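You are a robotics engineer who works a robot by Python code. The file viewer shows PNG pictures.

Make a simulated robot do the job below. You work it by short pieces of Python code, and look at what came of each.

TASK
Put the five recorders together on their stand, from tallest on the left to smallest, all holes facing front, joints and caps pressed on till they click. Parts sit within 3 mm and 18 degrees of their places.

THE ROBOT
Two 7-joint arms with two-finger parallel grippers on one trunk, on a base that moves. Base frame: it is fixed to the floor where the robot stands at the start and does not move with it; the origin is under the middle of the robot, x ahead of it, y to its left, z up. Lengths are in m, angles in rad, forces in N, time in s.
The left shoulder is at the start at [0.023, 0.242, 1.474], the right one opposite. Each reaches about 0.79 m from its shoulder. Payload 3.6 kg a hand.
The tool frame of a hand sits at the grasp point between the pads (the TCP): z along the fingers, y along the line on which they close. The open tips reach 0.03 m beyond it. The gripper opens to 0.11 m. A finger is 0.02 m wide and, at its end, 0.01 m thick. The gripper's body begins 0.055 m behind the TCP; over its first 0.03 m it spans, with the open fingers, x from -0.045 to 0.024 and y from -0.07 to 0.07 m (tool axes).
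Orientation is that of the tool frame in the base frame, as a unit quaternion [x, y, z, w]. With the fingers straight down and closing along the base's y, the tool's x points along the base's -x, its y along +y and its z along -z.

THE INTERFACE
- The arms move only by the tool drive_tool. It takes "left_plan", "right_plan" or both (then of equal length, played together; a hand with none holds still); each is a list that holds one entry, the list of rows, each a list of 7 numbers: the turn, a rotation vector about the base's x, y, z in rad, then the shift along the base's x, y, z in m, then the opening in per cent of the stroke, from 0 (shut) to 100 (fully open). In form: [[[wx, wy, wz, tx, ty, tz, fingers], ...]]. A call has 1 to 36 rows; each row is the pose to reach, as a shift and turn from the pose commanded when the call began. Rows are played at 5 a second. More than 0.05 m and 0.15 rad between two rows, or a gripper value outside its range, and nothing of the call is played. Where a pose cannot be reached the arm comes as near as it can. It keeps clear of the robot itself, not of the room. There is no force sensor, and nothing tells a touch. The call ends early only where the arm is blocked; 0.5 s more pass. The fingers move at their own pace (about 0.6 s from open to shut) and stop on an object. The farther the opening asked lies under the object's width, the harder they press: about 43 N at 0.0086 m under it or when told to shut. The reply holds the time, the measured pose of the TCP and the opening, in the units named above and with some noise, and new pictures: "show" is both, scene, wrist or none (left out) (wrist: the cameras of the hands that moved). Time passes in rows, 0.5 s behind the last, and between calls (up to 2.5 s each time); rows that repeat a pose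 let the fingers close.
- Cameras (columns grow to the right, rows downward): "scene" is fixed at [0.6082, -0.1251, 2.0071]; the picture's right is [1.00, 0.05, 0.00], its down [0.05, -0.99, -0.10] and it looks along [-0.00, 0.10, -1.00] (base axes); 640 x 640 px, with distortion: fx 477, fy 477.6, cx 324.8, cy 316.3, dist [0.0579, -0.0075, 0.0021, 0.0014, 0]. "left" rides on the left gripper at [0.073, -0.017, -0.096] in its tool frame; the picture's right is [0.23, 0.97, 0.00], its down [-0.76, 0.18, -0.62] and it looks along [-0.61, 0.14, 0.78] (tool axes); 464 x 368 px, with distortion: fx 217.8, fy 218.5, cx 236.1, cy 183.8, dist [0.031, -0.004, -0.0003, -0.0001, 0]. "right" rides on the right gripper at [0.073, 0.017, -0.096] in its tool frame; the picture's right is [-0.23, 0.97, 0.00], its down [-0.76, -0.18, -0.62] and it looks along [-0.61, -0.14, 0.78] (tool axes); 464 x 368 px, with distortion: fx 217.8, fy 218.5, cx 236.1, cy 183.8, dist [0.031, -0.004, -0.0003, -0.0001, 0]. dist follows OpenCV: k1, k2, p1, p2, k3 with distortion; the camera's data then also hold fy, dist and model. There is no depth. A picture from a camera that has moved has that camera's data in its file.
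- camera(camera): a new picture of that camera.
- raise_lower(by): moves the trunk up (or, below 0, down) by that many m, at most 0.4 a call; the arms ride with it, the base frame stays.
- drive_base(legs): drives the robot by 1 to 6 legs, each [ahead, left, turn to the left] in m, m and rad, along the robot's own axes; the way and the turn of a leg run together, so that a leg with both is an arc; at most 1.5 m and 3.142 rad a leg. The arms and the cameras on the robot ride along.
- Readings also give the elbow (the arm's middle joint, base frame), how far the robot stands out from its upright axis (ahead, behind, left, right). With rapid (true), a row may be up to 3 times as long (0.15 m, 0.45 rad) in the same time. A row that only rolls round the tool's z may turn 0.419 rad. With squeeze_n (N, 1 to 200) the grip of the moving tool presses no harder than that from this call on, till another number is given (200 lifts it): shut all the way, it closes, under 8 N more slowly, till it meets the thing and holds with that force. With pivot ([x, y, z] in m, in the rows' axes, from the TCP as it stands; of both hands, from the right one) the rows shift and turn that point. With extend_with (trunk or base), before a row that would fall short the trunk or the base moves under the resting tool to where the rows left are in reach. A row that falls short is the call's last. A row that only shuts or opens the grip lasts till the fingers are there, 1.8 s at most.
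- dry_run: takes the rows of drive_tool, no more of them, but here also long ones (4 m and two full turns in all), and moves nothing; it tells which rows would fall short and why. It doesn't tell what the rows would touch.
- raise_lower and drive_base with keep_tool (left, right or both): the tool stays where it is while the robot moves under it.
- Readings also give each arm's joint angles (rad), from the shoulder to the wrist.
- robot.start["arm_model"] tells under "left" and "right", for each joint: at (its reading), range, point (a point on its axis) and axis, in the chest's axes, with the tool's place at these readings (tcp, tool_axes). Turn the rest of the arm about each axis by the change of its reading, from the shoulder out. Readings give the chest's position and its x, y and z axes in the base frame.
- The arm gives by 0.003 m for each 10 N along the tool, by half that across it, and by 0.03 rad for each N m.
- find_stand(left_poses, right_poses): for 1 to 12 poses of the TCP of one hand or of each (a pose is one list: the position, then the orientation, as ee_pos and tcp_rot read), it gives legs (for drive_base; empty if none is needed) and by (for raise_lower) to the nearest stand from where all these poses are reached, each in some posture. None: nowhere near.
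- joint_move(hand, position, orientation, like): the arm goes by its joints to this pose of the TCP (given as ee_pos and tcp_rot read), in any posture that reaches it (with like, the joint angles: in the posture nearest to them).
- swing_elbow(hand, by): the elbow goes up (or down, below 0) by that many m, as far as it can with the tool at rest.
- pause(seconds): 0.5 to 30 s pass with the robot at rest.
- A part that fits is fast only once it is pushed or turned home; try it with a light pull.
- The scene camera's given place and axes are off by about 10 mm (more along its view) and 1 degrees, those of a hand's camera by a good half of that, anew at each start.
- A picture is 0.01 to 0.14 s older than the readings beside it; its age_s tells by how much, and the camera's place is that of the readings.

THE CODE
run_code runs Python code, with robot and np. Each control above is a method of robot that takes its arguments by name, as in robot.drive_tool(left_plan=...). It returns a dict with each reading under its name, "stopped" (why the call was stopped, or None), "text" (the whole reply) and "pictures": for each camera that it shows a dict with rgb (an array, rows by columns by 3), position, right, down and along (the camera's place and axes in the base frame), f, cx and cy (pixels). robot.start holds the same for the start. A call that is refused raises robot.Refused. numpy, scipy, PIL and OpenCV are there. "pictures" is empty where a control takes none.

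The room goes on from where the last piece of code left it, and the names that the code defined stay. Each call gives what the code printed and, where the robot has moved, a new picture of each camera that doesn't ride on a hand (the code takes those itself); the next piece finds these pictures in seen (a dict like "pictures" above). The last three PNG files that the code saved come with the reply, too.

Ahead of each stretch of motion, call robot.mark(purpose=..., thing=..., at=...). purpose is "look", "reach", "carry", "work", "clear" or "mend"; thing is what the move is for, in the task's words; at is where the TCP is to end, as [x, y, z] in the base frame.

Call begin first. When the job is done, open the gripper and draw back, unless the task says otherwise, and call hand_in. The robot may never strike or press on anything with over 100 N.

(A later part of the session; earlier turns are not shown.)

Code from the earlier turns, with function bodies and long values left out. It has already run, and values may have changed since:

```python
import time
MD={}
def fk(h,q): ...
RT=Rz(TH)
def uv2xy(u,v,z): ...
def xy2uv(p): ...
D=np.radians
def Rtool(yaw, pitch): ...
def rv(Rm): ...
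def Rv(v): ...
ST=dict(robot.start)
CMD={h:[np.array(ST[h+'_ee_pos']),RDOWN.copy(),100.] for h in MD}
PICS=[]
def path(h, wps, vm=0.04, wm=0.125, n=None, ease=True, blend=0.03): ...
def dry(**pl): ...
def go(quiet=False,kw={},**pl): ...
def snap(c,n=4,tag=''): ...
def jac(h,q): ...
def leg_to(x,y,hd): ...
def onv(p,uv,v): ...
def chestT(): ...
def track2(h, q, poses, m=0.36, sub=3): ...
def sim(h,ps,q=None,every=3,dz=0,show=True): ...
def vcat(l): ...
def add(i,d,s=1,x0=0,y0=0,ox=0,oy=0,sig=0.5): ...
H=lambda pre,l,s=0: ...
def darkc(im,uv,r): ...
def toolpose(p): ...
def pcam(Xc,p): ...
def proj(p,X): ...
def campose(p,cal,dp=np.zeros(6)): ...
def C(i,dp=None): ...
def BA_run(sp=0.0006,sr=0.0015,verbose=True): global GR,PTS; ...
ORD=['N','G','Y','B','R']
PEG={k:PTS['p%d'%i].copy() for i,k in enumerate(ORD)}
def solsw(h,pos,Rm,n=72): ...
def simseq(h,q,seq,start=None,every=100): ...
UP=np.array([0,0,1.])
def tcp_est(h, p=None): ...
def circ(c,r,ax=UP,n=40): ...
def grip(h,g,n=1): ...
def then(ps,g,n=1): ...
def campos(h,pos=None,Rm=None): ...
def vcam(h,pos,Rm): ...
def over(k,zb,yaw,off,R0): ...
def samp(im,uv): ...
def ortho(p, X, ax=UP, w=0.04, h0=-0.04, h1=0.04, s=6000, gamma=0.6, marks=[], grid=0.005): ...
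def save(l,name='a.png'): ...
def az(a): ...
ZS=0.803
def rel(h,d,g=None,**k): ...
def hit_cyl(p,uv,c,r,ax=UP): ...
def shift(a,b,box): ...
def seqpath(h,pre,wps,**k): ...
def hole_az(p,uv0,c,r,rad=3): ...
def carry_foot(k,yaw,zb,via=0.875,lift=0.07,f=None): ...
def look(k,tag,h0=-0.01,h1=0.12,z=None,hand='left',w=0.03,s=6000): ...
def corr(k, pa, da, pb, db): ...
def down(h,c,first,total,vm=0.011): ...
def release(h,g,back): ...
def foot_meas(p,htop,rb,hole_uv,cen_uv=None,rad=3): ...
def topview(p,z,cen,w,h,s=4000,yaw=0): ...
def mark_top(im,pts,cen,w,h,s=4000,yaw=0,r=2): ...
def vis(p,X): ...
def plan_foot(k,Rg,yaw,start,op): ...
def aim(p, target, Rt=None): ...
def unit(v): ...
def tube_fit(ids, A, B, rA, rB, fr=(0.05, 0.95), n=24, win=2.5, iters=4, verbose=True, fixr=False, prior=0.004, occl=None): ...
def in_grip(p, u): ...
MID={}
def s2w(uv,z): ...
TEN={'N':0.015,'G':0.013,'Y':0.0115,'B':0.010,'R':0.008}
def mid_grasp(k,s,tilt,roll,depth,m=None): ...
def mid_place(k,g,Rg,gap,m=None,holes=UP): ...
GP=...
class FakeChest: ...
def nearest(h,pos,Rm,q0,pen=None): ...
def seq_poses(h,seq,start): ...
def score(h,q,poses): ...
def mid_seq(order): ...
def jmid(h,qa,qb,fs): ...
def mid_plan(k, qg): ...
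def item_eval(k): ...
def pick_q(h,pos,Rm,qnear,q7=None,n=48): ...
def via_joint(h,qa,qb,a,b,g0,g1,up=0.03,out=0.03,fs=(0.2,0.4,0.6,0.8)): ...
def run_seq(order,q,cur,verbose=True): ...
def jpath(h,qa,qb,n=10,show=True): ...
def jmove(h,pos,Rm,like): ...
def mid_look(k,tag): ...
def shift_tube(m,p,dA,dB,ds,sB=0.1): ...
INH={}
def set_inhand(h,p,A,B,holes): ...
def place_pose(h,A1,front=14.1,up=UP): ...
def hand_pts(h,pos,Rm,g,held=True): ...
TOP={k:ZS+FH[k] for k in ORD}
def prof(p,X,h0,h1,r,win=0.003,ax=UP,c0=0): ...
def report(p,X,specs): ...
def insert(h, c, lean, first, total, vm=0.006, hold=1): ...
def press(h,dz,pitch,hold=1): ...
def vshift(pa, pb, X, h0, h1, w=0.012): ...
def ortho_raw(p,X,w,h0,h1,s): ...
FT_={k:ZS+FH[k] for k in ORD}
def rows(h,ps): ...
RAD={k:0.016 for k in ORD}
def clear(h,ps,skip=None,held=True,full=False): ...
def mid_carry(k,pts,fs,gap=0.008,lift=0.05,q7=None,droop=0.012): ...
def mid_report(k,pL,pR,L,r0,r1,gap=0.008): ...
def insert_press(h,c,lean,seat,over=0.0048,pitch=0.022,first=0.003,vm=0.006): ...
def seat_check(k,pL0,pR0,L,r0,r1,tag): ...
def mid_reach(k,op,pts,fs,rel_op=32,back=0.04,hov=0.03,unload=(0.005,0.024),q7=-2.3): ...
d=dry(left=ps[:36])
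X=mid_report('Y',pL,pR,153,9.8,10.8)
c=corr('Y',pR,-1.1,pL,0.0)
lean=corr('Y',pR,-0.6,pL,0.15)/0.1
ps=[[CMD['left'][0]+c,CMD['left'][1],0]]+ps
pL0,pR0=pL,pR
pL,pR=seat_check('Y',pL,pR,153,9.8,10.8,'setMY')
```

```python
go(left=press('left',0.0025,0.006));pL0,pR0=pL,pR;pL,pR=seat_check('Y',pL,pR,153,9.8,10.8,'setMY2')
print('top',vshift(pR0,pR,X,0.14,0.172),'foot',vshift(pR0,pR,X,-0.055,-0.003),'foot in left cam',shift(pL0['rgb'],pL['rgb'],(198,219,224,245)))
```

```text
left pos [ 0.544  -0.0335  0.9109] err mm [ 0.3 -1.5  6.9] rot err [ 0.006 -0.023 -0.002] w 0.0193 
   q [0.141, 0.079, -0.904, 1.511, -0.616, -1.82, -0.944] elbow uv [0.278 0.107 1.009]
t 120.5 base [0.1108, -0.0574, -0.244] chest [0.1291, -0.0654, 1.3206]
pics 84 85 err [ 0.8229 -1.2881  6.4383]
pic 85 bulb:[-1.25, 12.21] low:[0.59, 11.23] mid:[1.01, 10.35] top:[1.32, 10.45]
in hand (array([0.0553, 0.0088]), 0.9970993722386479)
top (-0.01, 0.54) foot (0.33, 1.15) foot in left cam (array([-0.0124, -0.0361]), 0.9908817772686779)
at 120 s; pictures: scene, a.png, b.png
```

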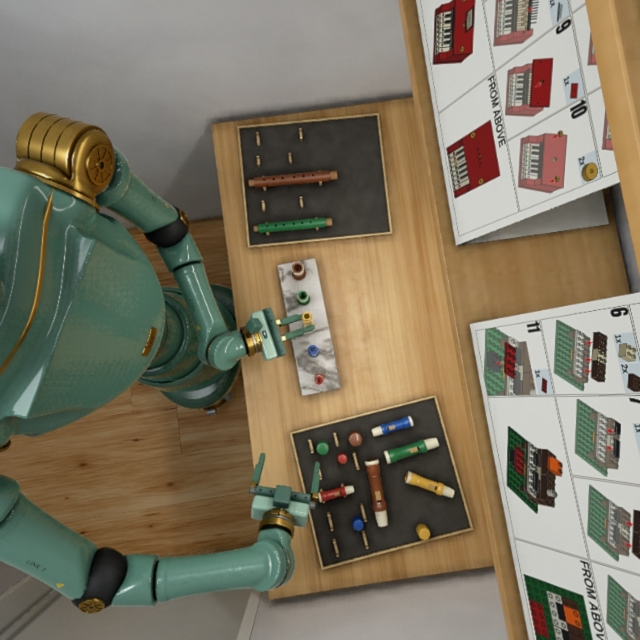

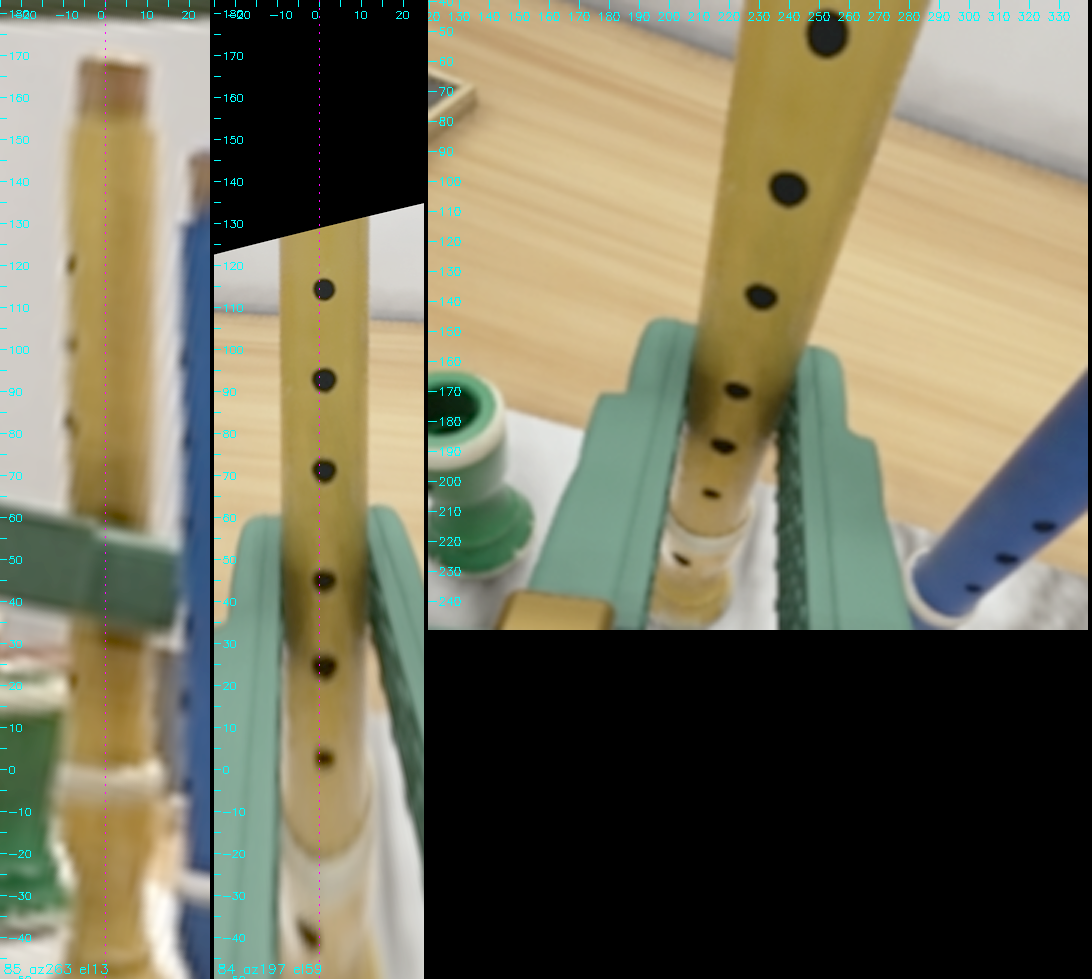

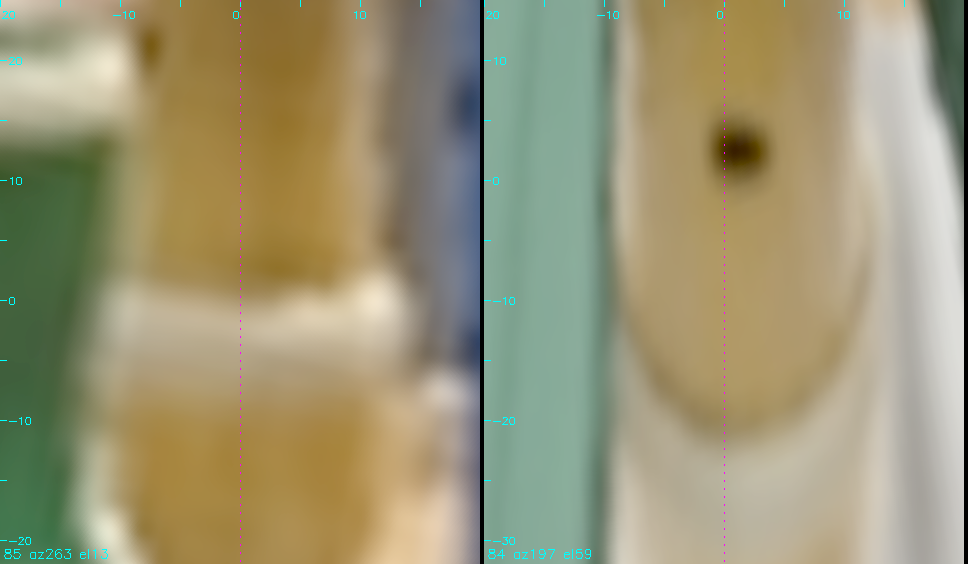

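```python
z0=tcp_est('left',pL)[0]
go(left=press('left',-0.0112,-0.034));pL0,pR0=pL,pR;pL,pR=seat_check('Y',pL,pR,153,9.8,10.8,'pullMY')
print((tcp_est('left',pL)[0]-z0)*1e3,'top',vshift(pR0,pR,X,0.14,0.172),'foot',vshift(pR0,pR,X,-0.055,-0.003),'foot in left cam',shift(pL0['rgb'],pL['rgb'],(198,219,224,245)))
import matplotlib;matplotlib.use('Agg');import matplotlib.pyplot as plt
fig,axs=plt.subplots(1,3,figsize=(16,5))
for a,ids_,(u0,u1) in zip(axs,[(58,60,62),(70,72,74),(80,82,84,pL['id'])],[((216.3,195),(211,220)),((216,198),(210.5,224)),((213.5,208),(208.5,232))]):
    t=np.linspace(0,1,100)[:,None];uv=np.array(u0)+t*(np.array(u1)-u0)
    for i in ids_: a.plot(uv[:,1],samp(PICS[i]['rgb'],uv).mean(1),label=str(i))
    a.legend();a.grid()
plt.savefig('a.png')
```

```text
left pos [ 0.5449 -0.0315  0.9142] err mm [ 1.2  0.5 -0.3] rot err [ 0.     0.005 -0.003] w 0.0193 
   q [0.152, 0.089, -0.923, 1.522, -0.599, -1.848, -0.937] elbow uv [0.28  0.107 1.011]
t 121.1 base [0.1108, -0.0574, -0.244] chest [0.1294, -0.0651, 1.3204]
pics 86 87 err [ 0.8207 -1.2865 -0.0865]
pic 87 bulb:[-1.5, 11.88] low:[0.22, 11.57] mid:[-0.11, 10.23] top:[0.01, 10.27]
in hand (array([0.282 , 0.8158]), 0.9975061378816036)
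[-0.0111 -0.002   4.0078] top (-1.36, 4.79) foot (-0.38, 2.88) foot in left cam (array([ 0.051 , -0.4105]), 0.9815943243795977)
Traceback (most recent call last):
  File "code88", line 5, in <module>
    import matplotlib;matplotlib.use('Agg');import matplotlib.pyplot as plt
    ^^^^^^^^^^^^^^^^^
ModuleNotFoundError: No module named 'matplotlib'
at 121 s; pictures: scene, a.png, b.png
```

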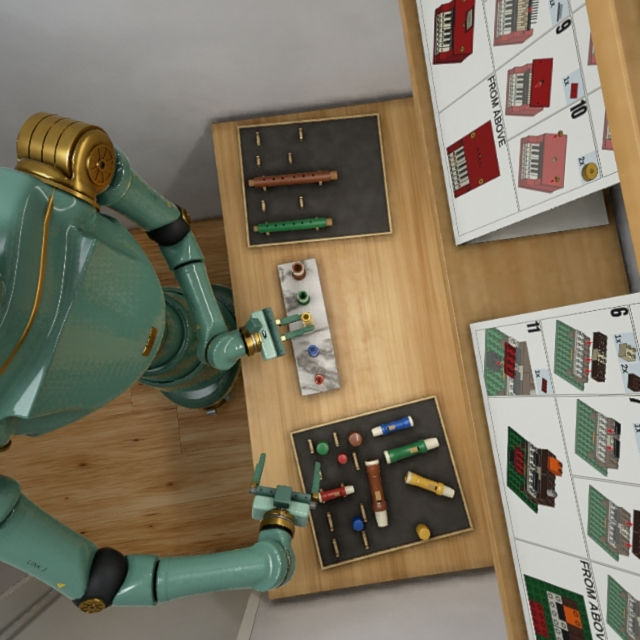

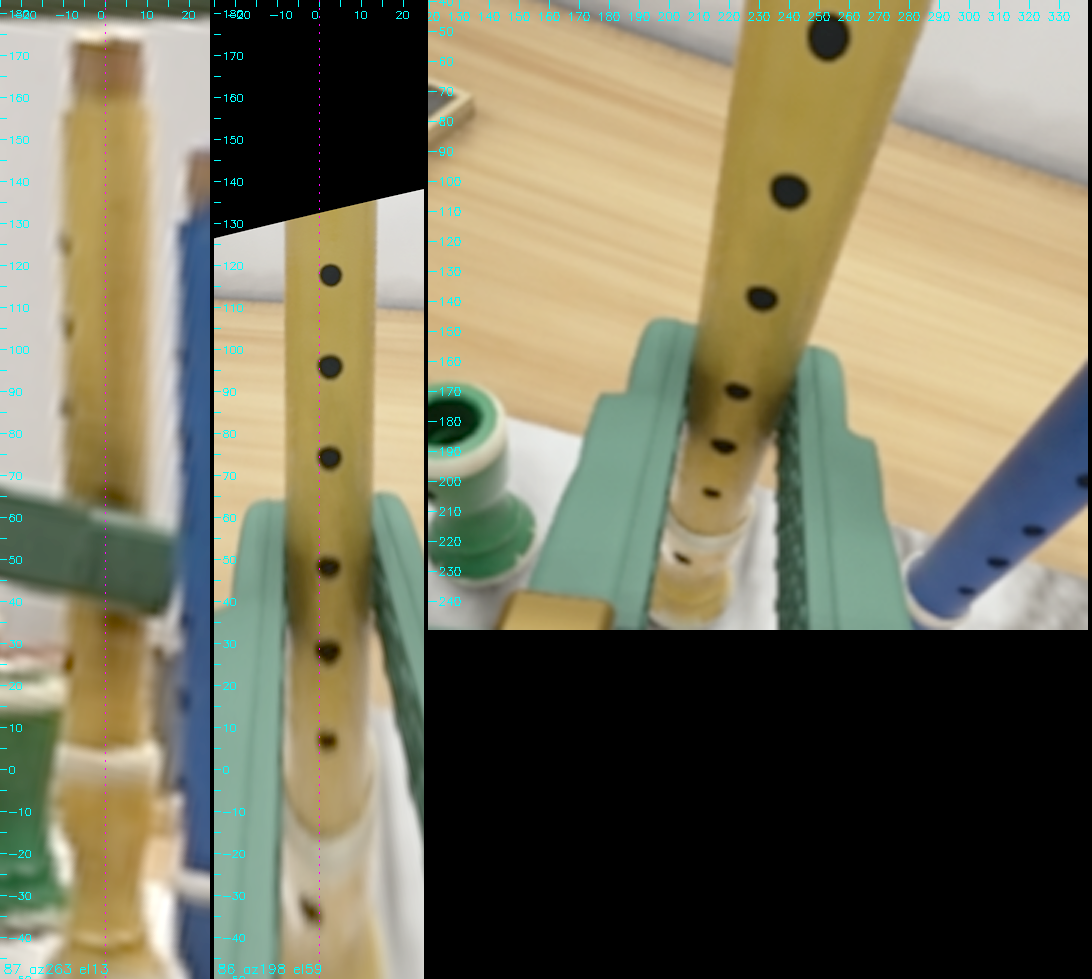

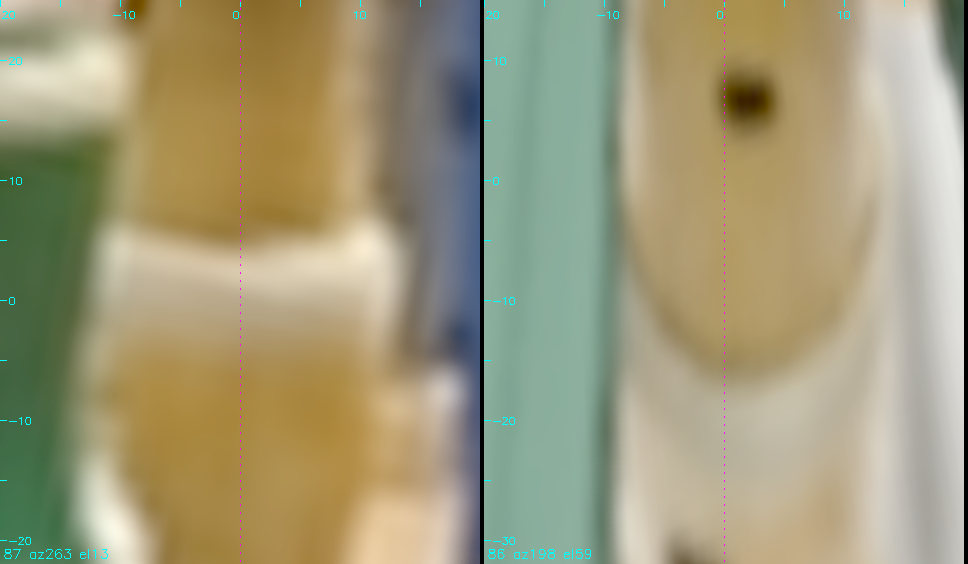

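```python
def rawshift(i,j,X,w=8,h=8):
    u=proj(C(i),X)[0].round().astype(int)
    try: return np.round(shift(PICS[i]['rgb'],PICS[j]['rgb'],(u[0]-w,u[1]-h,u[0]+w,u[1]+h))[0],2)
    except Exception: return None
def rel_drop(i,j,Xa,Xb,w=7,h=7):
    # how far (mm) the thing at Xa sank against the thing at Xb between two pictures of the resting camera
    a,b=rawshift(i,j,Xa,w,h),rawshift(i,j,Xb,w+3,h+3);p=C(i);e=(proj(p,Xa-UP*0.001)-proj(p,Xa))[0]
    return round(float((a-b)@e/(e@e)),2)
robot.mark(purpose='mend',thing='yellow foot joint back down its peg',at=(CMD['left'][0]-UP*0.011).tolist())
go(left=press('left',0.0055,0.010));pL,pR=look('Y','reY1',h0=-0.065,h1=0.18,z=FT_['Y'],w=0.025,s=4200)
ref=np.r_[PEG['B'][:2],FT_['B']-0.003]
for j in (85,87,pR['id']): print(j,rel_drop(83,j,X+UP*0.16,np.r_[PEG['B'][:2],TOP['B']-0.008],5,6),rel_drop(83,j,X-UP*0.004,ref,6,5))
print('earlier: foot alone 20N vs now',rel_drop(81,83,X-UP*0.012,ref,6,6))
```

```text
left pos [ 0.5444 -0.033   0.9101] err mm [ 0.7 -1.   0.9] rot err [ 0.003 -0.009 -0.001] w 0.0193 
   q [0.152, 0.087, -0.923, 1.503, -0.604, -1.841, -0.923] elbow uv [0.28  0.107 1.011]
t 121.7 base [0.1108, -0.0574, -0.244] chest [0.1293, -0.0651, 1.3205]
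pics 88 89 err [ 0.168  -1.5078  0.7338]
85 -0.13 -0.07
87 -4.76 -4.01
89 -0.1 -0.18
earlier: foot alone 20N vs now 0.11
at 122 s; pictures: scene, a.png
```

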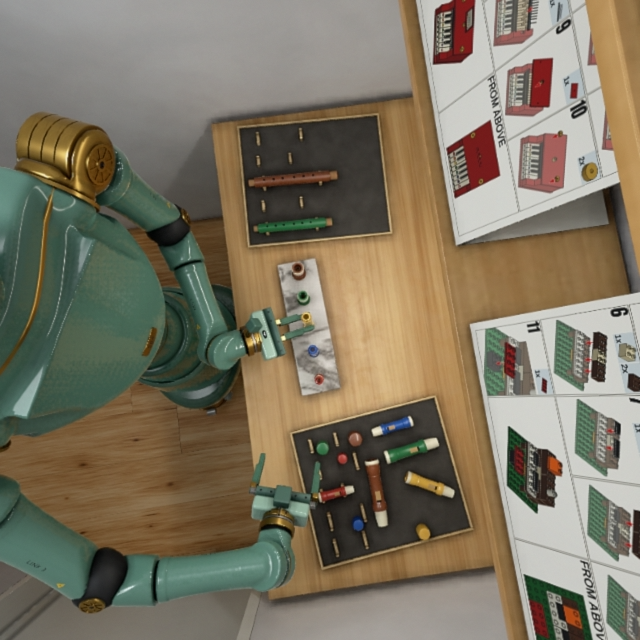

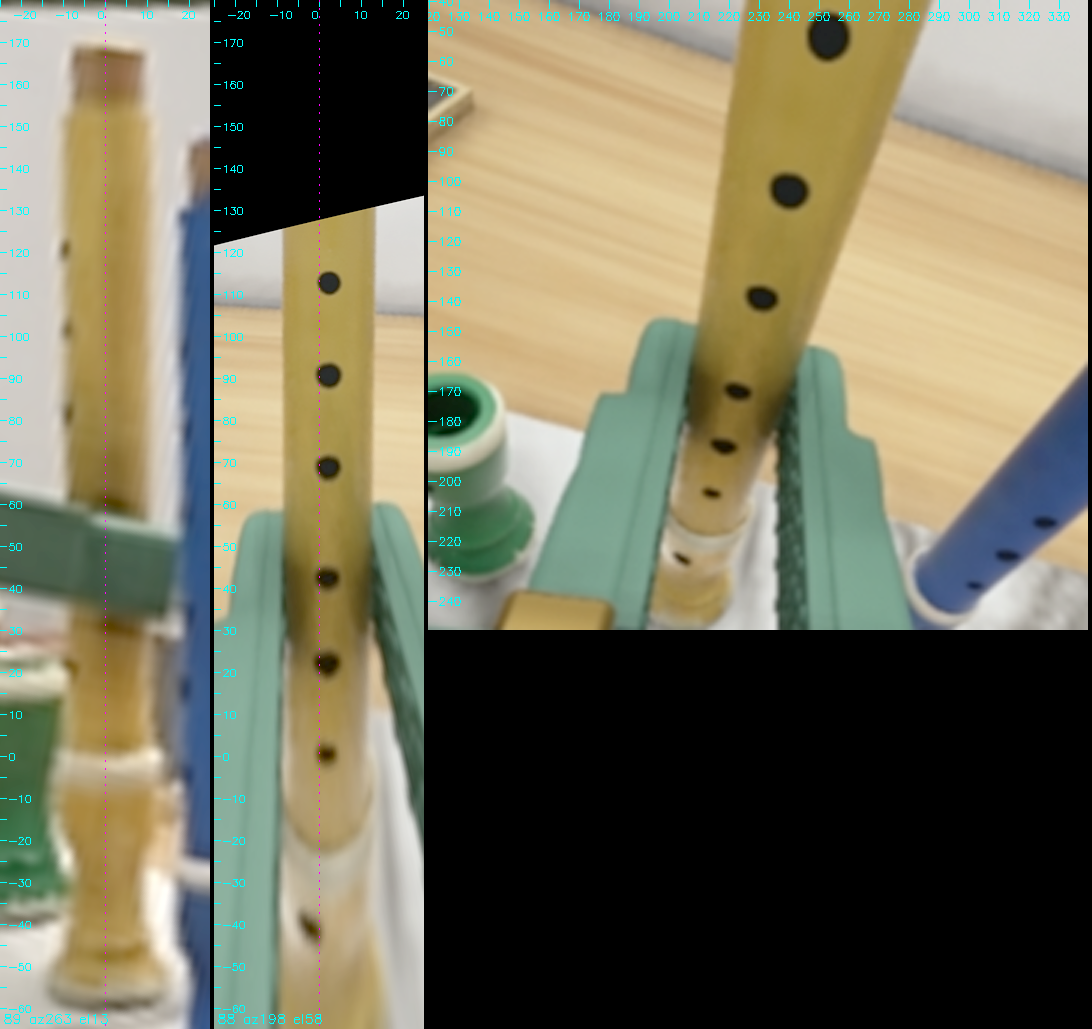

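```python
TOP['Y']=FT_['Y']+0.168;INH_last=INH['left']
ids=[0,2,3,6,12,25,44,46,50,51]
m=MID['G'];A,B,ra,rb=tube_fit(ids,m['A'],m['B'],0.011,0.012,win=2);print(A,B,ra,rb,m);m.update(A=A,B=B)
m=MID['N'];A,B,ra,rb=tube_fit([0,2,3,6,9,12,34,50,56,76],m['A'],m['B'],0.0122,0.0133,win=2);print(A,B,ra,rb,m);m.update(A=A,B=B)
GP['G']=(0.045,D(18),0,0.019)
ps,g=mid_reach('G',36,[(0.49,-0.06,0.965),(0.53,0.02,0.975),(0.53,0.10,0.94)],(0.15,0.48,0.82),back=0.046,hov=0.035,unload=(0.001,0.008),rel_op=34)
sim('left',ps,every=3);clear('left',ps,held=False);d=dry(left=ps)
```

```text
{0: (30, 0.63), 2: (48, 0.35), 3: (47, 0.66), 6: (28, 0.34), 12: (16, 0.55), 25: (44, 0.61), 44: (47, 0.37), 46: (35, 0.35), 50: (28, 0.38), 51: (19, 0.61)}
[0.419  0.2181 0.8072] [0.5919 0.2455 0.8064] 0.01130471231904292 0.012955689414686347 {'A': array([0.419 , 0.218 , 0.8074]), 'B': array([0.5919, 0.2456, 0.806 ]), 'rA': np.float64(0.011329686432451266), 'rB': np.float64(0.013062176950059831)}
   {0: (45, 0.58), 2: (47, 0.49), 3: (44, 0.37), 6: (35, 0.22), 9: (18, 0.27), 12: (29, 0.27), 34: (18, 0.36), 50: (22, 0.42), 56: (19, 0.24), 76: (22, 0.2)}
[0.4007 0.3394 0.8053] [0.5957 0.3698 0.8095] 0.012887520121746375 0.013666801977834632 {'A': array([0.4007, 0.3396, 0.8076]), 'B': array([0.5958, 0.3695, 0.8092]), 'rA': np.float64(0.012878429890211646), 'rB': np.float64(0.013540865429969065)}
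qb [-0.0306  0.6359 -0.0383  1.8437  1.8328 -2.5328 -1.4918] [ 0.4845 -0.142   0.9268] [0.5034 0.1341 0.825 ]
 0 [ 0.15  0.09 -0.92  1.5  -0.6  -1.84 -0.92] elb [0.28 0.11 1.01] wr [ 0.35 -0.17  0.96] err 0.000
 3 [ 0.12  0.07 -0.93  1.54 -0.62 -1.87 -0.93] elb [0.27 0.11 1.01] wr [ 0.33 -0.17  0.96] err 0.000
 6 [-0.03  0.08 -0.78  1.91 -0.42 -2.07 -1.22] elb [0.23 0.13 1.01] wr [ 0.33 -0.14  1.04] err 0.000
 9 [-0.05 -0.04 -0.45  2.08 -0.09 -2.27 -1.54] elb [0.22 0.1  1.01] wr [ 0.4 -0.1  1.1] err 0.000
12 [ 0.09 -0.2  -0.09  2.05  0.24 -2.61 -1.72] elb [0.24 0.05 1.02] wr [ 0.48 -0.07  1.13] err 0.000
15 [ 0.24 -0.34  0.4   2.    0.38 -2.7  -2.11] elb [0.27 0.   1.03] wr [0.54 0.02 1.13] err 0.000
18 [ 0.4  -0.37  0.87  1.85  0.4  -2.66 -2.59] elb [ 0.3  -0.01  1.04] wr [0.56 0.12 1.08] err 0.000
20 [ 0.34 -0.3   0.88  1.74  0.47 -2.58 -2.63] elb [0.3  0.01 1.03] wr [0.56 0.13 1.04] err 0.000
left elbow v -0.01..0.13  zmin 1.01  max dq 0.19
rows 21 low z [0.881, 0.881, 0.881, 0.887, 0.9, 0.917, 0.93, 0.935, 0.934, 0.933, 0.933, 0.933, 0.932, 0.925, 0.919, 0.912, 0.904, 0.886, 0.865, 0.842, 0.828] 
  recorders mm [8, 16, 16, 16, 23, 11, 26, 42, 40, 34, 35, 38, 52, 50, 48, 53, 60, 65, 72, 68, 61] 
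  wall 0.254@20 other hand 0.185@0 umax 0.65
dry: left hand would fall short: row 13, 14, 15, 16, 17, 18, 19, 20, 21 (row 13: the arm would meet the robot's body; short by 0.009 m and 0.07 rad; another posture of the arm reaches the last pose; with extend_with the robot looks for a place from which the rows are in reach)
at 122 s; pictures: scene
```

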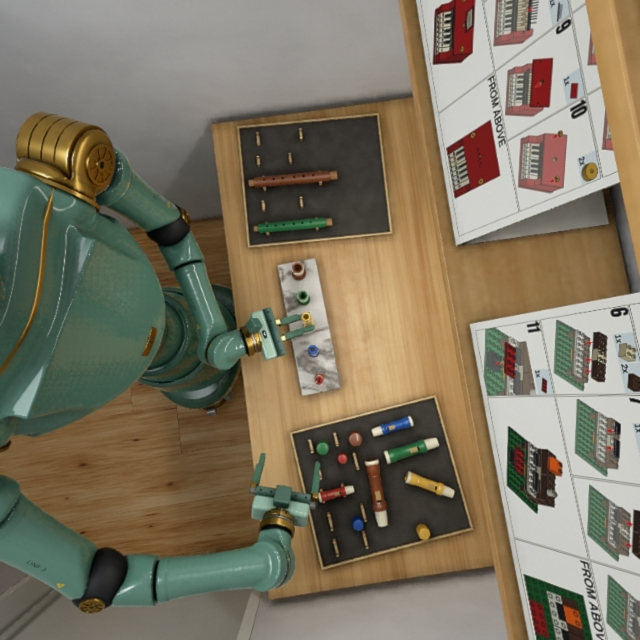

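```python
GP['G']=(0.045,D(15),0,0.019)
MID['N']['A'][2]=0.8076;MID['N']['B'][2]=0.8080
def backoff(h,rel_op,unload,back=0.046,then_=np.zeros(3),op=None):
    INH[h]=INH_last;u=press(h,-unload[0],-unload[1],hold=0)[0];INH[h]=None;p0,R0=u[0],u[1];a=p0-R0[:,2]*back+UP*0.005
    pre=[u,[p0,R0,rel_op],[p0,R0,rel_op]]
    return seqpath(h,pre,[(a,R0,rel_op)]+([(a+then_,R0,op or rel_op)] if np.any(then_) else []),vm=0.03,blend=0.012)
g,Rg=mid_grasp('G',*GP['G'])
back=backoff('left',35,(0.001,0.008),then_=RT@np.array([-0.005,0.06,0.035]))
Q=sim('left',back,every=10);clear('left',back,held=False);dry(left=back)
qb=pick_q('left',g+UP*0.04,Rg,np.array([0.0,0.6,-0.1,1.8,1.7,-2.3,-1.6]),-1.6);print(qb)
jp=jpath('left',Q[-1],qb,10);jp=jpath('left',Q[-1],qb,20,False);clear('left',[(a,b,35) for a,b,c in jp],held=False)
```

```text
0 [ 0.15  0.09 -0.92  1.5  -0.6  -1.84 -0.92] elb [0.28 0.11 1.01] wr [ 0.35 -0.17  0.96] err 0.000
 8 [-0.03  0.21 -0.93  1.9  -0.61 -1.97 -1.02] elb [0.24 0.17 1.01] wr [ 0.3  -0.12  1.01] err 0.000
left elbow v 0.11..0.17  zmin 1.01  max dq 0.12
rows 9 low z [0.881, 0.881, 0.881, 0.885, 0.893, 0.904, 0.917, 0.928, 0.932] 
  recorders mm [8, 17, 17, 16, 24, 24, 17, 23, 28] 
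  wall 0.479@8 other hand 0.185@0 umax 0.56
dry: every row is in reach
[-0.0665  0.6172 -0.0631  1.8046  1.5983 -2.3063 -1.6874]
0.0 tcp [ 0.479 -0.082  0.962] z [ 0.95  0.19 -0.25] x [0.25 0.05 0.97] elb [0.24 0.17 1.01] wr [ 0.3  -0.12  1.01]
0.1 tcp [ 0.495 -0.049  0.925] z [ 0.87  0.27 -0.41] x [ 0.42 -0.01  0.91] elb [0.25 0.18 1.01] wr [ 0.33 -0.1   1.  ]
0.2 tcp [ 0.504 -0.015  0.893] z [ 0.77  0.34 -0.54] x [ 0.59 -0.04  0.81] elb [0.26 0.19 1.01] wr [ 0.36 -0.08  1.  ]
0.3 tcp [0.509 0.017 0.867] z [ 0.64  0.4  -0.66] x [ 0.73 -0.04  0.68] elb [0.26 0.2  1.02] wr [ 0.39 -0.06  0.99]
0.4 tcp [0.51  0.047 0.848] z [ 0.5   0.42 -0.76] x [ 0.84 -0.02  0.54] elb [0.27 0.22 1.02] wr [ 0.42 -0.03  0.99]
0.5 tcp [0.508 0.073 0.835] z [ 0.34  0.43 -0.84] x [0.92 0.   0.38] elb [0.28 0.23 1.03] wr [ 0.44 -0.01  0.99]
0.6 tcp [0.505 0.094 0.829] z [ 0.19  0.39 -0.9 ] x [0.97 0.03 0.22] elb [0.28 0.24 1.03] wr [0.47 0.02 1.  ]
0.7 tcp [0.502 0.11  0.829] z [ 0.05  0.33 -0.94] x [1.   0.05 0.07] elb [0.29 0.25 1.04] wr [0.49 0.05 1.01]
0.8 tcp [0.5   0.122 0.835] z [-0.07  0.25 -0.97] x [ 1.    0.05 -0.06] elb [0.3  0.26 1.05] wr [0.51 0.07 1.02]
0.9 tcp [0.5   0.129 0.847] z [-0.18  0.14 -0.97] x [ 0.98  0.02 -0.18] elb [0.3  0.28 1.05] wr [0.53 0.1  1.03]
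1.0 tcp [0.502 0.134 0.865] z [-0.26  0.01 -0.96] x [ 0.96 -0.03 -0.26] elb [0.31 0.29 1.06] wr [0.55 0.13 1.05]
rows 21 low z [0.932, 0.915, 0.899, 0.88, 0.862, 0.846, 0.832, 0.819, 0.809, 0.801, 0.795, 0.791, 0.788, 0.788, 0.79, 0.794, 0.798, 0.804, 0.812, 0.822, 0.834] 
  recorders mm [28, 35, 32, 13, 15, 5, 0, 0, 0, 11, 6, 2, 5, 12, 19, 26, 32, 38, 45, 54, 65] 
  wall 0.253@20 other hand 0.247@0 umax 0.63
at 122 s; pictures: scene
```

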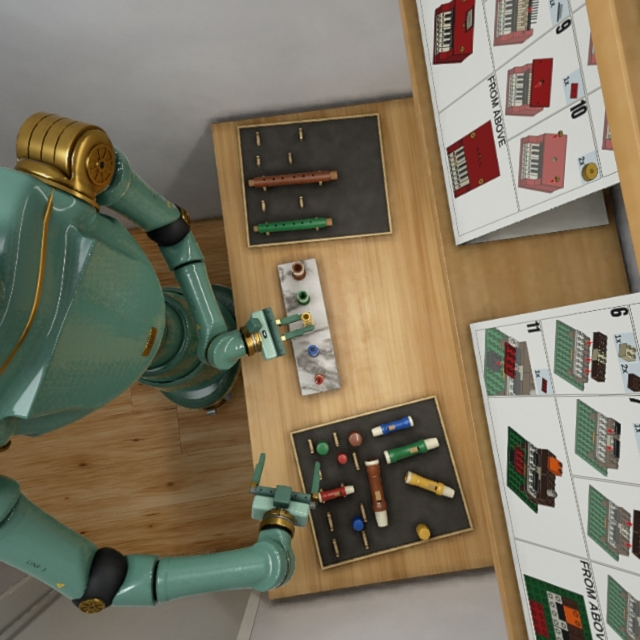

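```python
def clear_num(h,ps,skip=None,held=True):
    out=[]
    for pos,Rm,g in ps:
        P,rad=hand_pts(h,pos,Rm,g,held);U=xy2uv(P);dr=1
        for k in ORD:
            if k==skip: continue
            dxy=np.maximum(0,np.linalg.norm(P[:,:2]-PEG[k][:2],axis=1)-RAD[k]);dr=min(dr,(np.hypot(dxy,np.maximum(0,P[:,2]-TOP[k]))-rad).min())
        out.append(((P[:,2]-rad).min(),dr,min((0.442+0.039*(U[:,0]-0.363)-U[:,1]-rad).min(),(U[:,1]+0.765-rad).min())))
    return np.array(out)
def arm_cost(h,q0,ps,ms=(0.15,0.36)):
    c,Cm=chestT();cost=0;info=[];rng=MD[h]['rng']
    for m in ms:
        Q=track2(h,q0,[(Cm.T@(p_[0]-c),Cm.T@p_[1]) for p_ in ps],m=m,sub=1);F=[fk(h,x) for x in Q]
        E=np.array([Cm@f[2][3]+c for f in F]);W=np.array([Cm@f[2][5]+c for f in F]);V=xy2uv(E)[:,1]
        body=np.minimum(np.linalg.norm((E-c)[:,:2],axis=1),np.linalg.norm(((E+W)/2-c)[:,:2],axis=1)+0.0)
        er=max(np.linalg.norm(Cm@f[0]+c-p_[0])+0.1*np.linalg.norm(rv(Cm@f[1]@p_[1].T)) for f,p_ in zip(F,ps))
        mg=np.minimum(Q-rng[:,0],rng[:,1]-Q).min()
        cost+=100*max(0,0.245-body.min())+100*max(0,V.max()-0.345)+100*max(0,-0.655-V.min())+300*max(0,er-0.001)+8*max(0,0.22-mg)+100*max(0,0.9-E[:,2].min())
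        info.append('m%.2f body %.3f v %.2f..%.2f mg %.2f err %.3f q %s'%(m,body.min(),V.min(),V.max(),mg,er,np.round(Q[-1],2)))
    return cost,info
def optimise(h,pre,head,vias,tail,held,skip=None,iters=150,zmin=0.86,seed=0,vm=0.04,wm=0.135,sig=(0.025,0.15),ignore=(5,3),extra=None):
    # small random search over the via poses: short, clear of things, arm away from trunk, walls and limits
    rs=np.random.RandomState(seed);q0=np.array(ST[h+'_joint angles']);n0=len(pre)
    def build(v):
        w=head+v+tail
        return seqpath(h,pre,w,vm=vm,wm=wm,blend=0.018) if pre else path(h,w,vm=vm,wm=wm,blend=0.018)
    def cost(v):
        ps=build(v);cl=clear_num(h,ps,skip,held);a,info=arm_cost(h,q0,ps);mid=cl[n0+ignore[0]-3:len(ps)-ignore[1]]
        W=[pre[-1] if pre else CMD[h]]+head+v+tail
        ln=sum(np.linalg.norm(b[0]-a_[0])/vm+np.linalg.norm(rv(b[1]@a_[1].T))/wm for a_,b in zip(W,W[1:]))
        return a+0.03*ln+100*max(0,0.025-mid[:,1].min())+100*max(0,zmin-mid[:,0].min())+100*max(0,0.03-mid[:,2].min())+(extra(ps) if extra else 0),info
    best=[list(x) for x in vias];bc,bi=cost(best);c0=bc
    for it in range(iters):
        s=1.0 if it<iters*0.6 else 0.4;v=[list(x) for x in best]
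        for j in (range(len(v)) if rs.rand()<0.3 else [rs.randint(len(v))]):
            v[j][0]=v[j][0]+rs.randn(3)*sig[0]*s;v[j][1]=Rv(rs.randn(3)*sig[1]*s)@v[j][1]
        c_,i_=cost(v)
        if c_<bc: best,bc,bi=v,c_,i_
    print('cost %.2f -> %.2f'%(c0,bc));[print('  ',x) for x in bi];print('  vias',[np.round(xy2uv(x[0]),3).tolist() for x in best])
    return build(best)
INH['left']=INH_last;u=press('left',-0.001,-0.008,hold=0)[0];INH['left']=None
pre=[u,[u[0],u[1],35],[u[0],u[1],35]];a=u[0]-u[1][:,2]*0.046+UP*0.005
t0=time.time()
ps=optimise('left',pre,[(a,u[1],35)],[(uv2xy(0.49,-0.04,0.965),Rtool(D(30),D(28)),36),(uv2xy(0.53,0.10,0.94),Rtool(D(35),D(62)),36)],[(g+UP*0.06,Rg,36),(g+UP*0.035,Rg,36)],False,iters=200)
print(time.time()-t0);sim('left',ps,every=3);clear('left',ps,held=False);d=dry(left=ps)
```

```text
cost 17.88 -> 14.71
   m0.15 body 0.176 v 0.11..0.34 mg 0.25 err 0.000 q [-0.01  0.84 -0.31  1.79  1.61 -1.99 -1.72]
   m0.36 body 0.176 v 0.11..0.34 mg 0.25 err 0.000 q [-0.01  0.84 -0.31  1.79  1.61 -1.99 -1.72]
  vias [[0.451, 0.006, 1.005], [0.524, 0.044, 0.939]]
28.33105707168579
 0 [ 0.15  0.09 -0.92  1.5  -0.6  -1.84 -0.92] elb [0.28 0.11 1.01] wr [ 0.35 -0.17  0.96] err 0.000
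 3 [ 0.12  0.07 -0.93  1.54 -0.62 -1.87 -0.93] elb [0.27 0.11 1.01] wr [ 0.33 -0.17  0.96] err 0.000
 6 [-0.04  0.44 -1.06  2.   -0.72 -1.82 -0.88] elb [0.27 0.23 1.03] wr [ 0.28 -0.06  1.  ] err 0.000
 9 [-0.17  0.79 -1.05  2.24 -0.77 -1.73 -0.68] elb [0.29 0.32 1.09] wr [0.28 0.04 1.02] err 0.000
12 [-0.18  0.66 -0.79  2.24 -0.29 -1.83 -0.82] elb [0.27 0.3  1.06] wr [0.33 0.01 1.04] err 0.000
15 [-0.16  0.59 -0.54  2.23  0.19 -1.92 -1.  ] elb [0.27 0.28 1.05] wr [0.39 0.02 1.06] err 0.000
18 [-0.18  0.73 -0.35  2.25  0.76 -1.9  -1.21] elb [0.29 0.32 1.08] wr [0.44 0.07 1.09] err 0.000
21 [-0.12  0.86 -0.27  2.1   1.29 -1.9  -1.45] elb [0.32 0.34 1.11] wr [0.5  0.11 1.09] err 0.000
24 [-0.    0.88 -0.32  1.83  1.65 -2.   -1.68] elb [0.35 0.33 1.11] wr [0.55 0.13 1.06] err 0.000
25 [-0.    0.85 -0.32  1.79  1.61 -1.98 -1.72] elb [0.34 0.32 1.1 ] wr [0.55 0.13 1.04] err 0.000
left elbow v 0.11..0.34  zmin 1.01  max dq 0.19
rows 26 low z [0.881, 0.881, 0.9, 0.924, 0.947, 0.939, 0.932, 0.909, 0.896, 0.884, 0.873, 0.863, 0.842] 
  recorders mm [8, 17, 17, 17, 26, 27, 48, 77, 105, 105, 92, 80, 69, 55, 41, 33, 28, 29, 35, 45, 53, 59, 66, 75, 70, 62] 
  wall 0.253@25 other hand 0.185@0 umax 0.63
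dry: every row is in reach
at 122 s; pictures: scene
```

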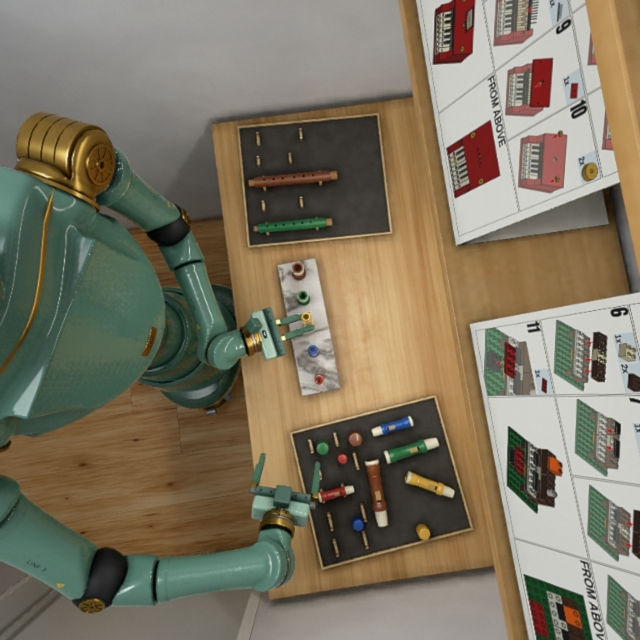

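```python
VMAX=0.31
def arm_cost(h,q0,ps,ms=(0.15,0.36)):
    c,Cm=chestT();cost=0;info=[];rng=MD[h]['rng']
    for m in ms:
        Q=track2(h,q0,[(Cm.T@(p_[0]-c),Cm.T@p_[1]) for p_ in ps],m=m,sub=1);F=[fk(h,x) for x in Q]
        E=np.array([Cm@f[2][3]+c for f in F]);W=np.array([Cm@f[2][5]+c for f in F]);V=xy2uv(E)[:,1]
        body=np.minimum(np.linalg.norm((E-c)[:,:2],axis=1),np.linalg.norm(((E+W)/2-c)[:,:2],axis=1)+0.07)
        er=max(np.linalg.norm(Cm@f[0]+c-p_[0])+0.1*np.linalg.norm(rv(Cm@f[1]@p_[1].T)) for f,p_ in zip(F,ps))
        mg=np.minimum(Q-rng[:,0],rng[:,1]-Q).min()
        cost+=50*max(0,0.24-body.min())+50*max(0,V.max()-VMAX)+50*max(0,-0.655-V.min())+300*max(0,er-0.001)+5*max(0,0.22-mg)+100*max(0,0.9-E[:,2].min())
        info.append('m%.2f body %.3f v %.2f..%.2f mg %.2f err %.3f q %s'%(m,body.min(),V.min(),V.max(),mg,er,np.round(Q[-1],2)))
    return cost,info
ps=optimise('left',pre,[(a,u[1],35)],[(uv2xy(0.48,-0.02,0.965),Rtool(D(20),D(22)),36),(uv2xy(0.52,0.11,0.93),Rtool(D(25),D(58)),36)],[(g+UP*0.06,Rg,36),(g+UP*0.035,Rg,36)],False,iters=200,seed=1)
sim('left',ps,every=3);clear('left',ps,held=False);d=dry(left=ps)
```

```text
cost 3.51 -> 0.65
   m0.15 body 0.241 v 0.11..0.28 mg 0.26 err 0.000 q [-0.07  0.5   0.03  1.79  1.56 -2.42 -1.71]
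   m0.36 body 0.241 v 0.11..0.28 mg 0.26 err 0.000 q [-0.07  0.5   0.03  1.79  1.56 -2.42 -1.71]
  vias [[0.464, -0.089, 0.959], [0.516, 0.076, 0.925]]
 0 [ 0.15  0.09 -0.92  1.5  -0.6  -1.84 -0.92] elb [0.28 0.11 1.01] wr [ 0.35 -0.17  0.96] err 0.000
 3 [ 0.12  0.07 -0.93  1.54 -0.62 -1.87 -0.93] elb [0.27 0.11 1.01] wr [ 0.33 -0.17  0.96] err 0.000
 6 [-0.09  0.17 -0.85  2.01 -0.44 -1.99 -1.15] elb [0.22 0.16 1.01] wr [ 0.3  -0.11  1.04] err 0.000
 9 [-0.21  0.39 -0.54  2.21 -0.04 -1.92 -1.31] elb [0.23 0.24 1.03] wr [ 0.36 -0.01  1.06] err 0.000
12 [-0.26  0.49 -0.24  2.25  0.49 -1.95 -1.49] elb [0.24 0.28 1.05] wr [0.42 0.05 1.08] err 0.000
15 [-0.2   0.5  -0.05  2.15  1.07 -2.17 -1.61] elb [0.26 0.28 1.05] wr [0.48 0.09 1.09] err 0.000
18 [-0.09  0.59 -0.01  1.92  1.61 -2.4  -1.59] elb [0.3  0.28 1.06] wr [0.54 0.13 1.07] err 0.000
20 [-0.07  0.54 -0.01  1.79  1.56 -2.37 -1.71] elb [0.3  0.27 1.05] wr [0.55 0.13 1.04] err 0.000
left elbow v 0.11..0.28  zmin 1.01  max dq 0.21
rows 21 low z [0.881, 0.881, 0.881, 0.886, 0.901, 0.926, 0.933, 0.924, 0.914, 0.905, 0.896, 0.889, 0.883, 0.877, 0.873, 0.869, 0.865, 0.861, 0.856, 0.842, 0.829] 
  recorders mm [8, 17, 17, 16, 26, 27, 40, 61, 47, 29, 29, 39, 44, 50, 54, 58, 64, 70, 76, 69, 62] 
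  wall 0.253@20 other hand 0.185@0 umax 0.63
dry: every row is in reach
at 122 s; pictures: scene
```

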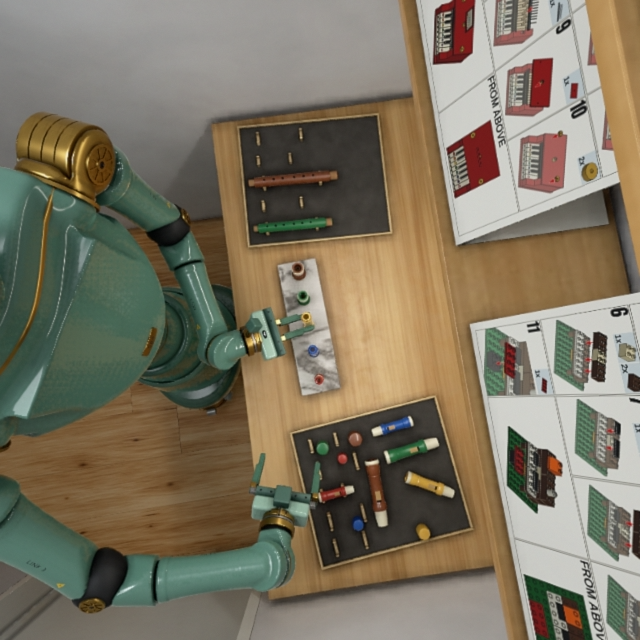

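```python
robot.mark(purpose='reach',thing='green middle joint',at=g.tolist())
go(left=ps);pL=mid_look('G','preMG');pR=snap('right',6,'afterMY')
save([ortho(C(pR),np.r_[PEG[k][:2],ZS],w=0.02,h0=-0.01,h1=0.24,s=3800) for k in 'YBR'],'b.png')
for k,r0,L_ in [('Y',9.8,153),('B',8.7,133),('R',7.5,113)]: report(pR,np.r_[PEG[k][:2],FT_[k]],[('low',15,25,r0),('mid',L_*.5,L_*.6,r0+.4),('top',L_*.85,L_*.95,r0+.8)])
```

```text
left pos [0.4685 0.226  0.8607] err mm [0.1 0.1 0.4] rot err [0.005 0.002 0.002] w 0.0384 
   q [-0.07, 0.534, 0.003, 1.796, 1.574, -2.398, -1.695] elbow uv [0.299 0.269 1.048]
t 126.6 base [0.1108, -0.0574, -0.244] chest [0.1299, -0.0649, 1.3201]
pic 90 [0.2644 0.4101 0.5303]
pic 91 low:[0.52, 10.57] mid:[-0.29, 10.21] top:[-0.54, 10.28]
pic 91 low:[-0.1, 8.78] mid:[-0.08, 9.36] top:[-0.05, 9.55]
pic 91 low:[0.87, 7.93] mid:[0.8, 8.09] top:[0.57, 8.32]
at 127 s; pictures: scene, a.png, b.png
```

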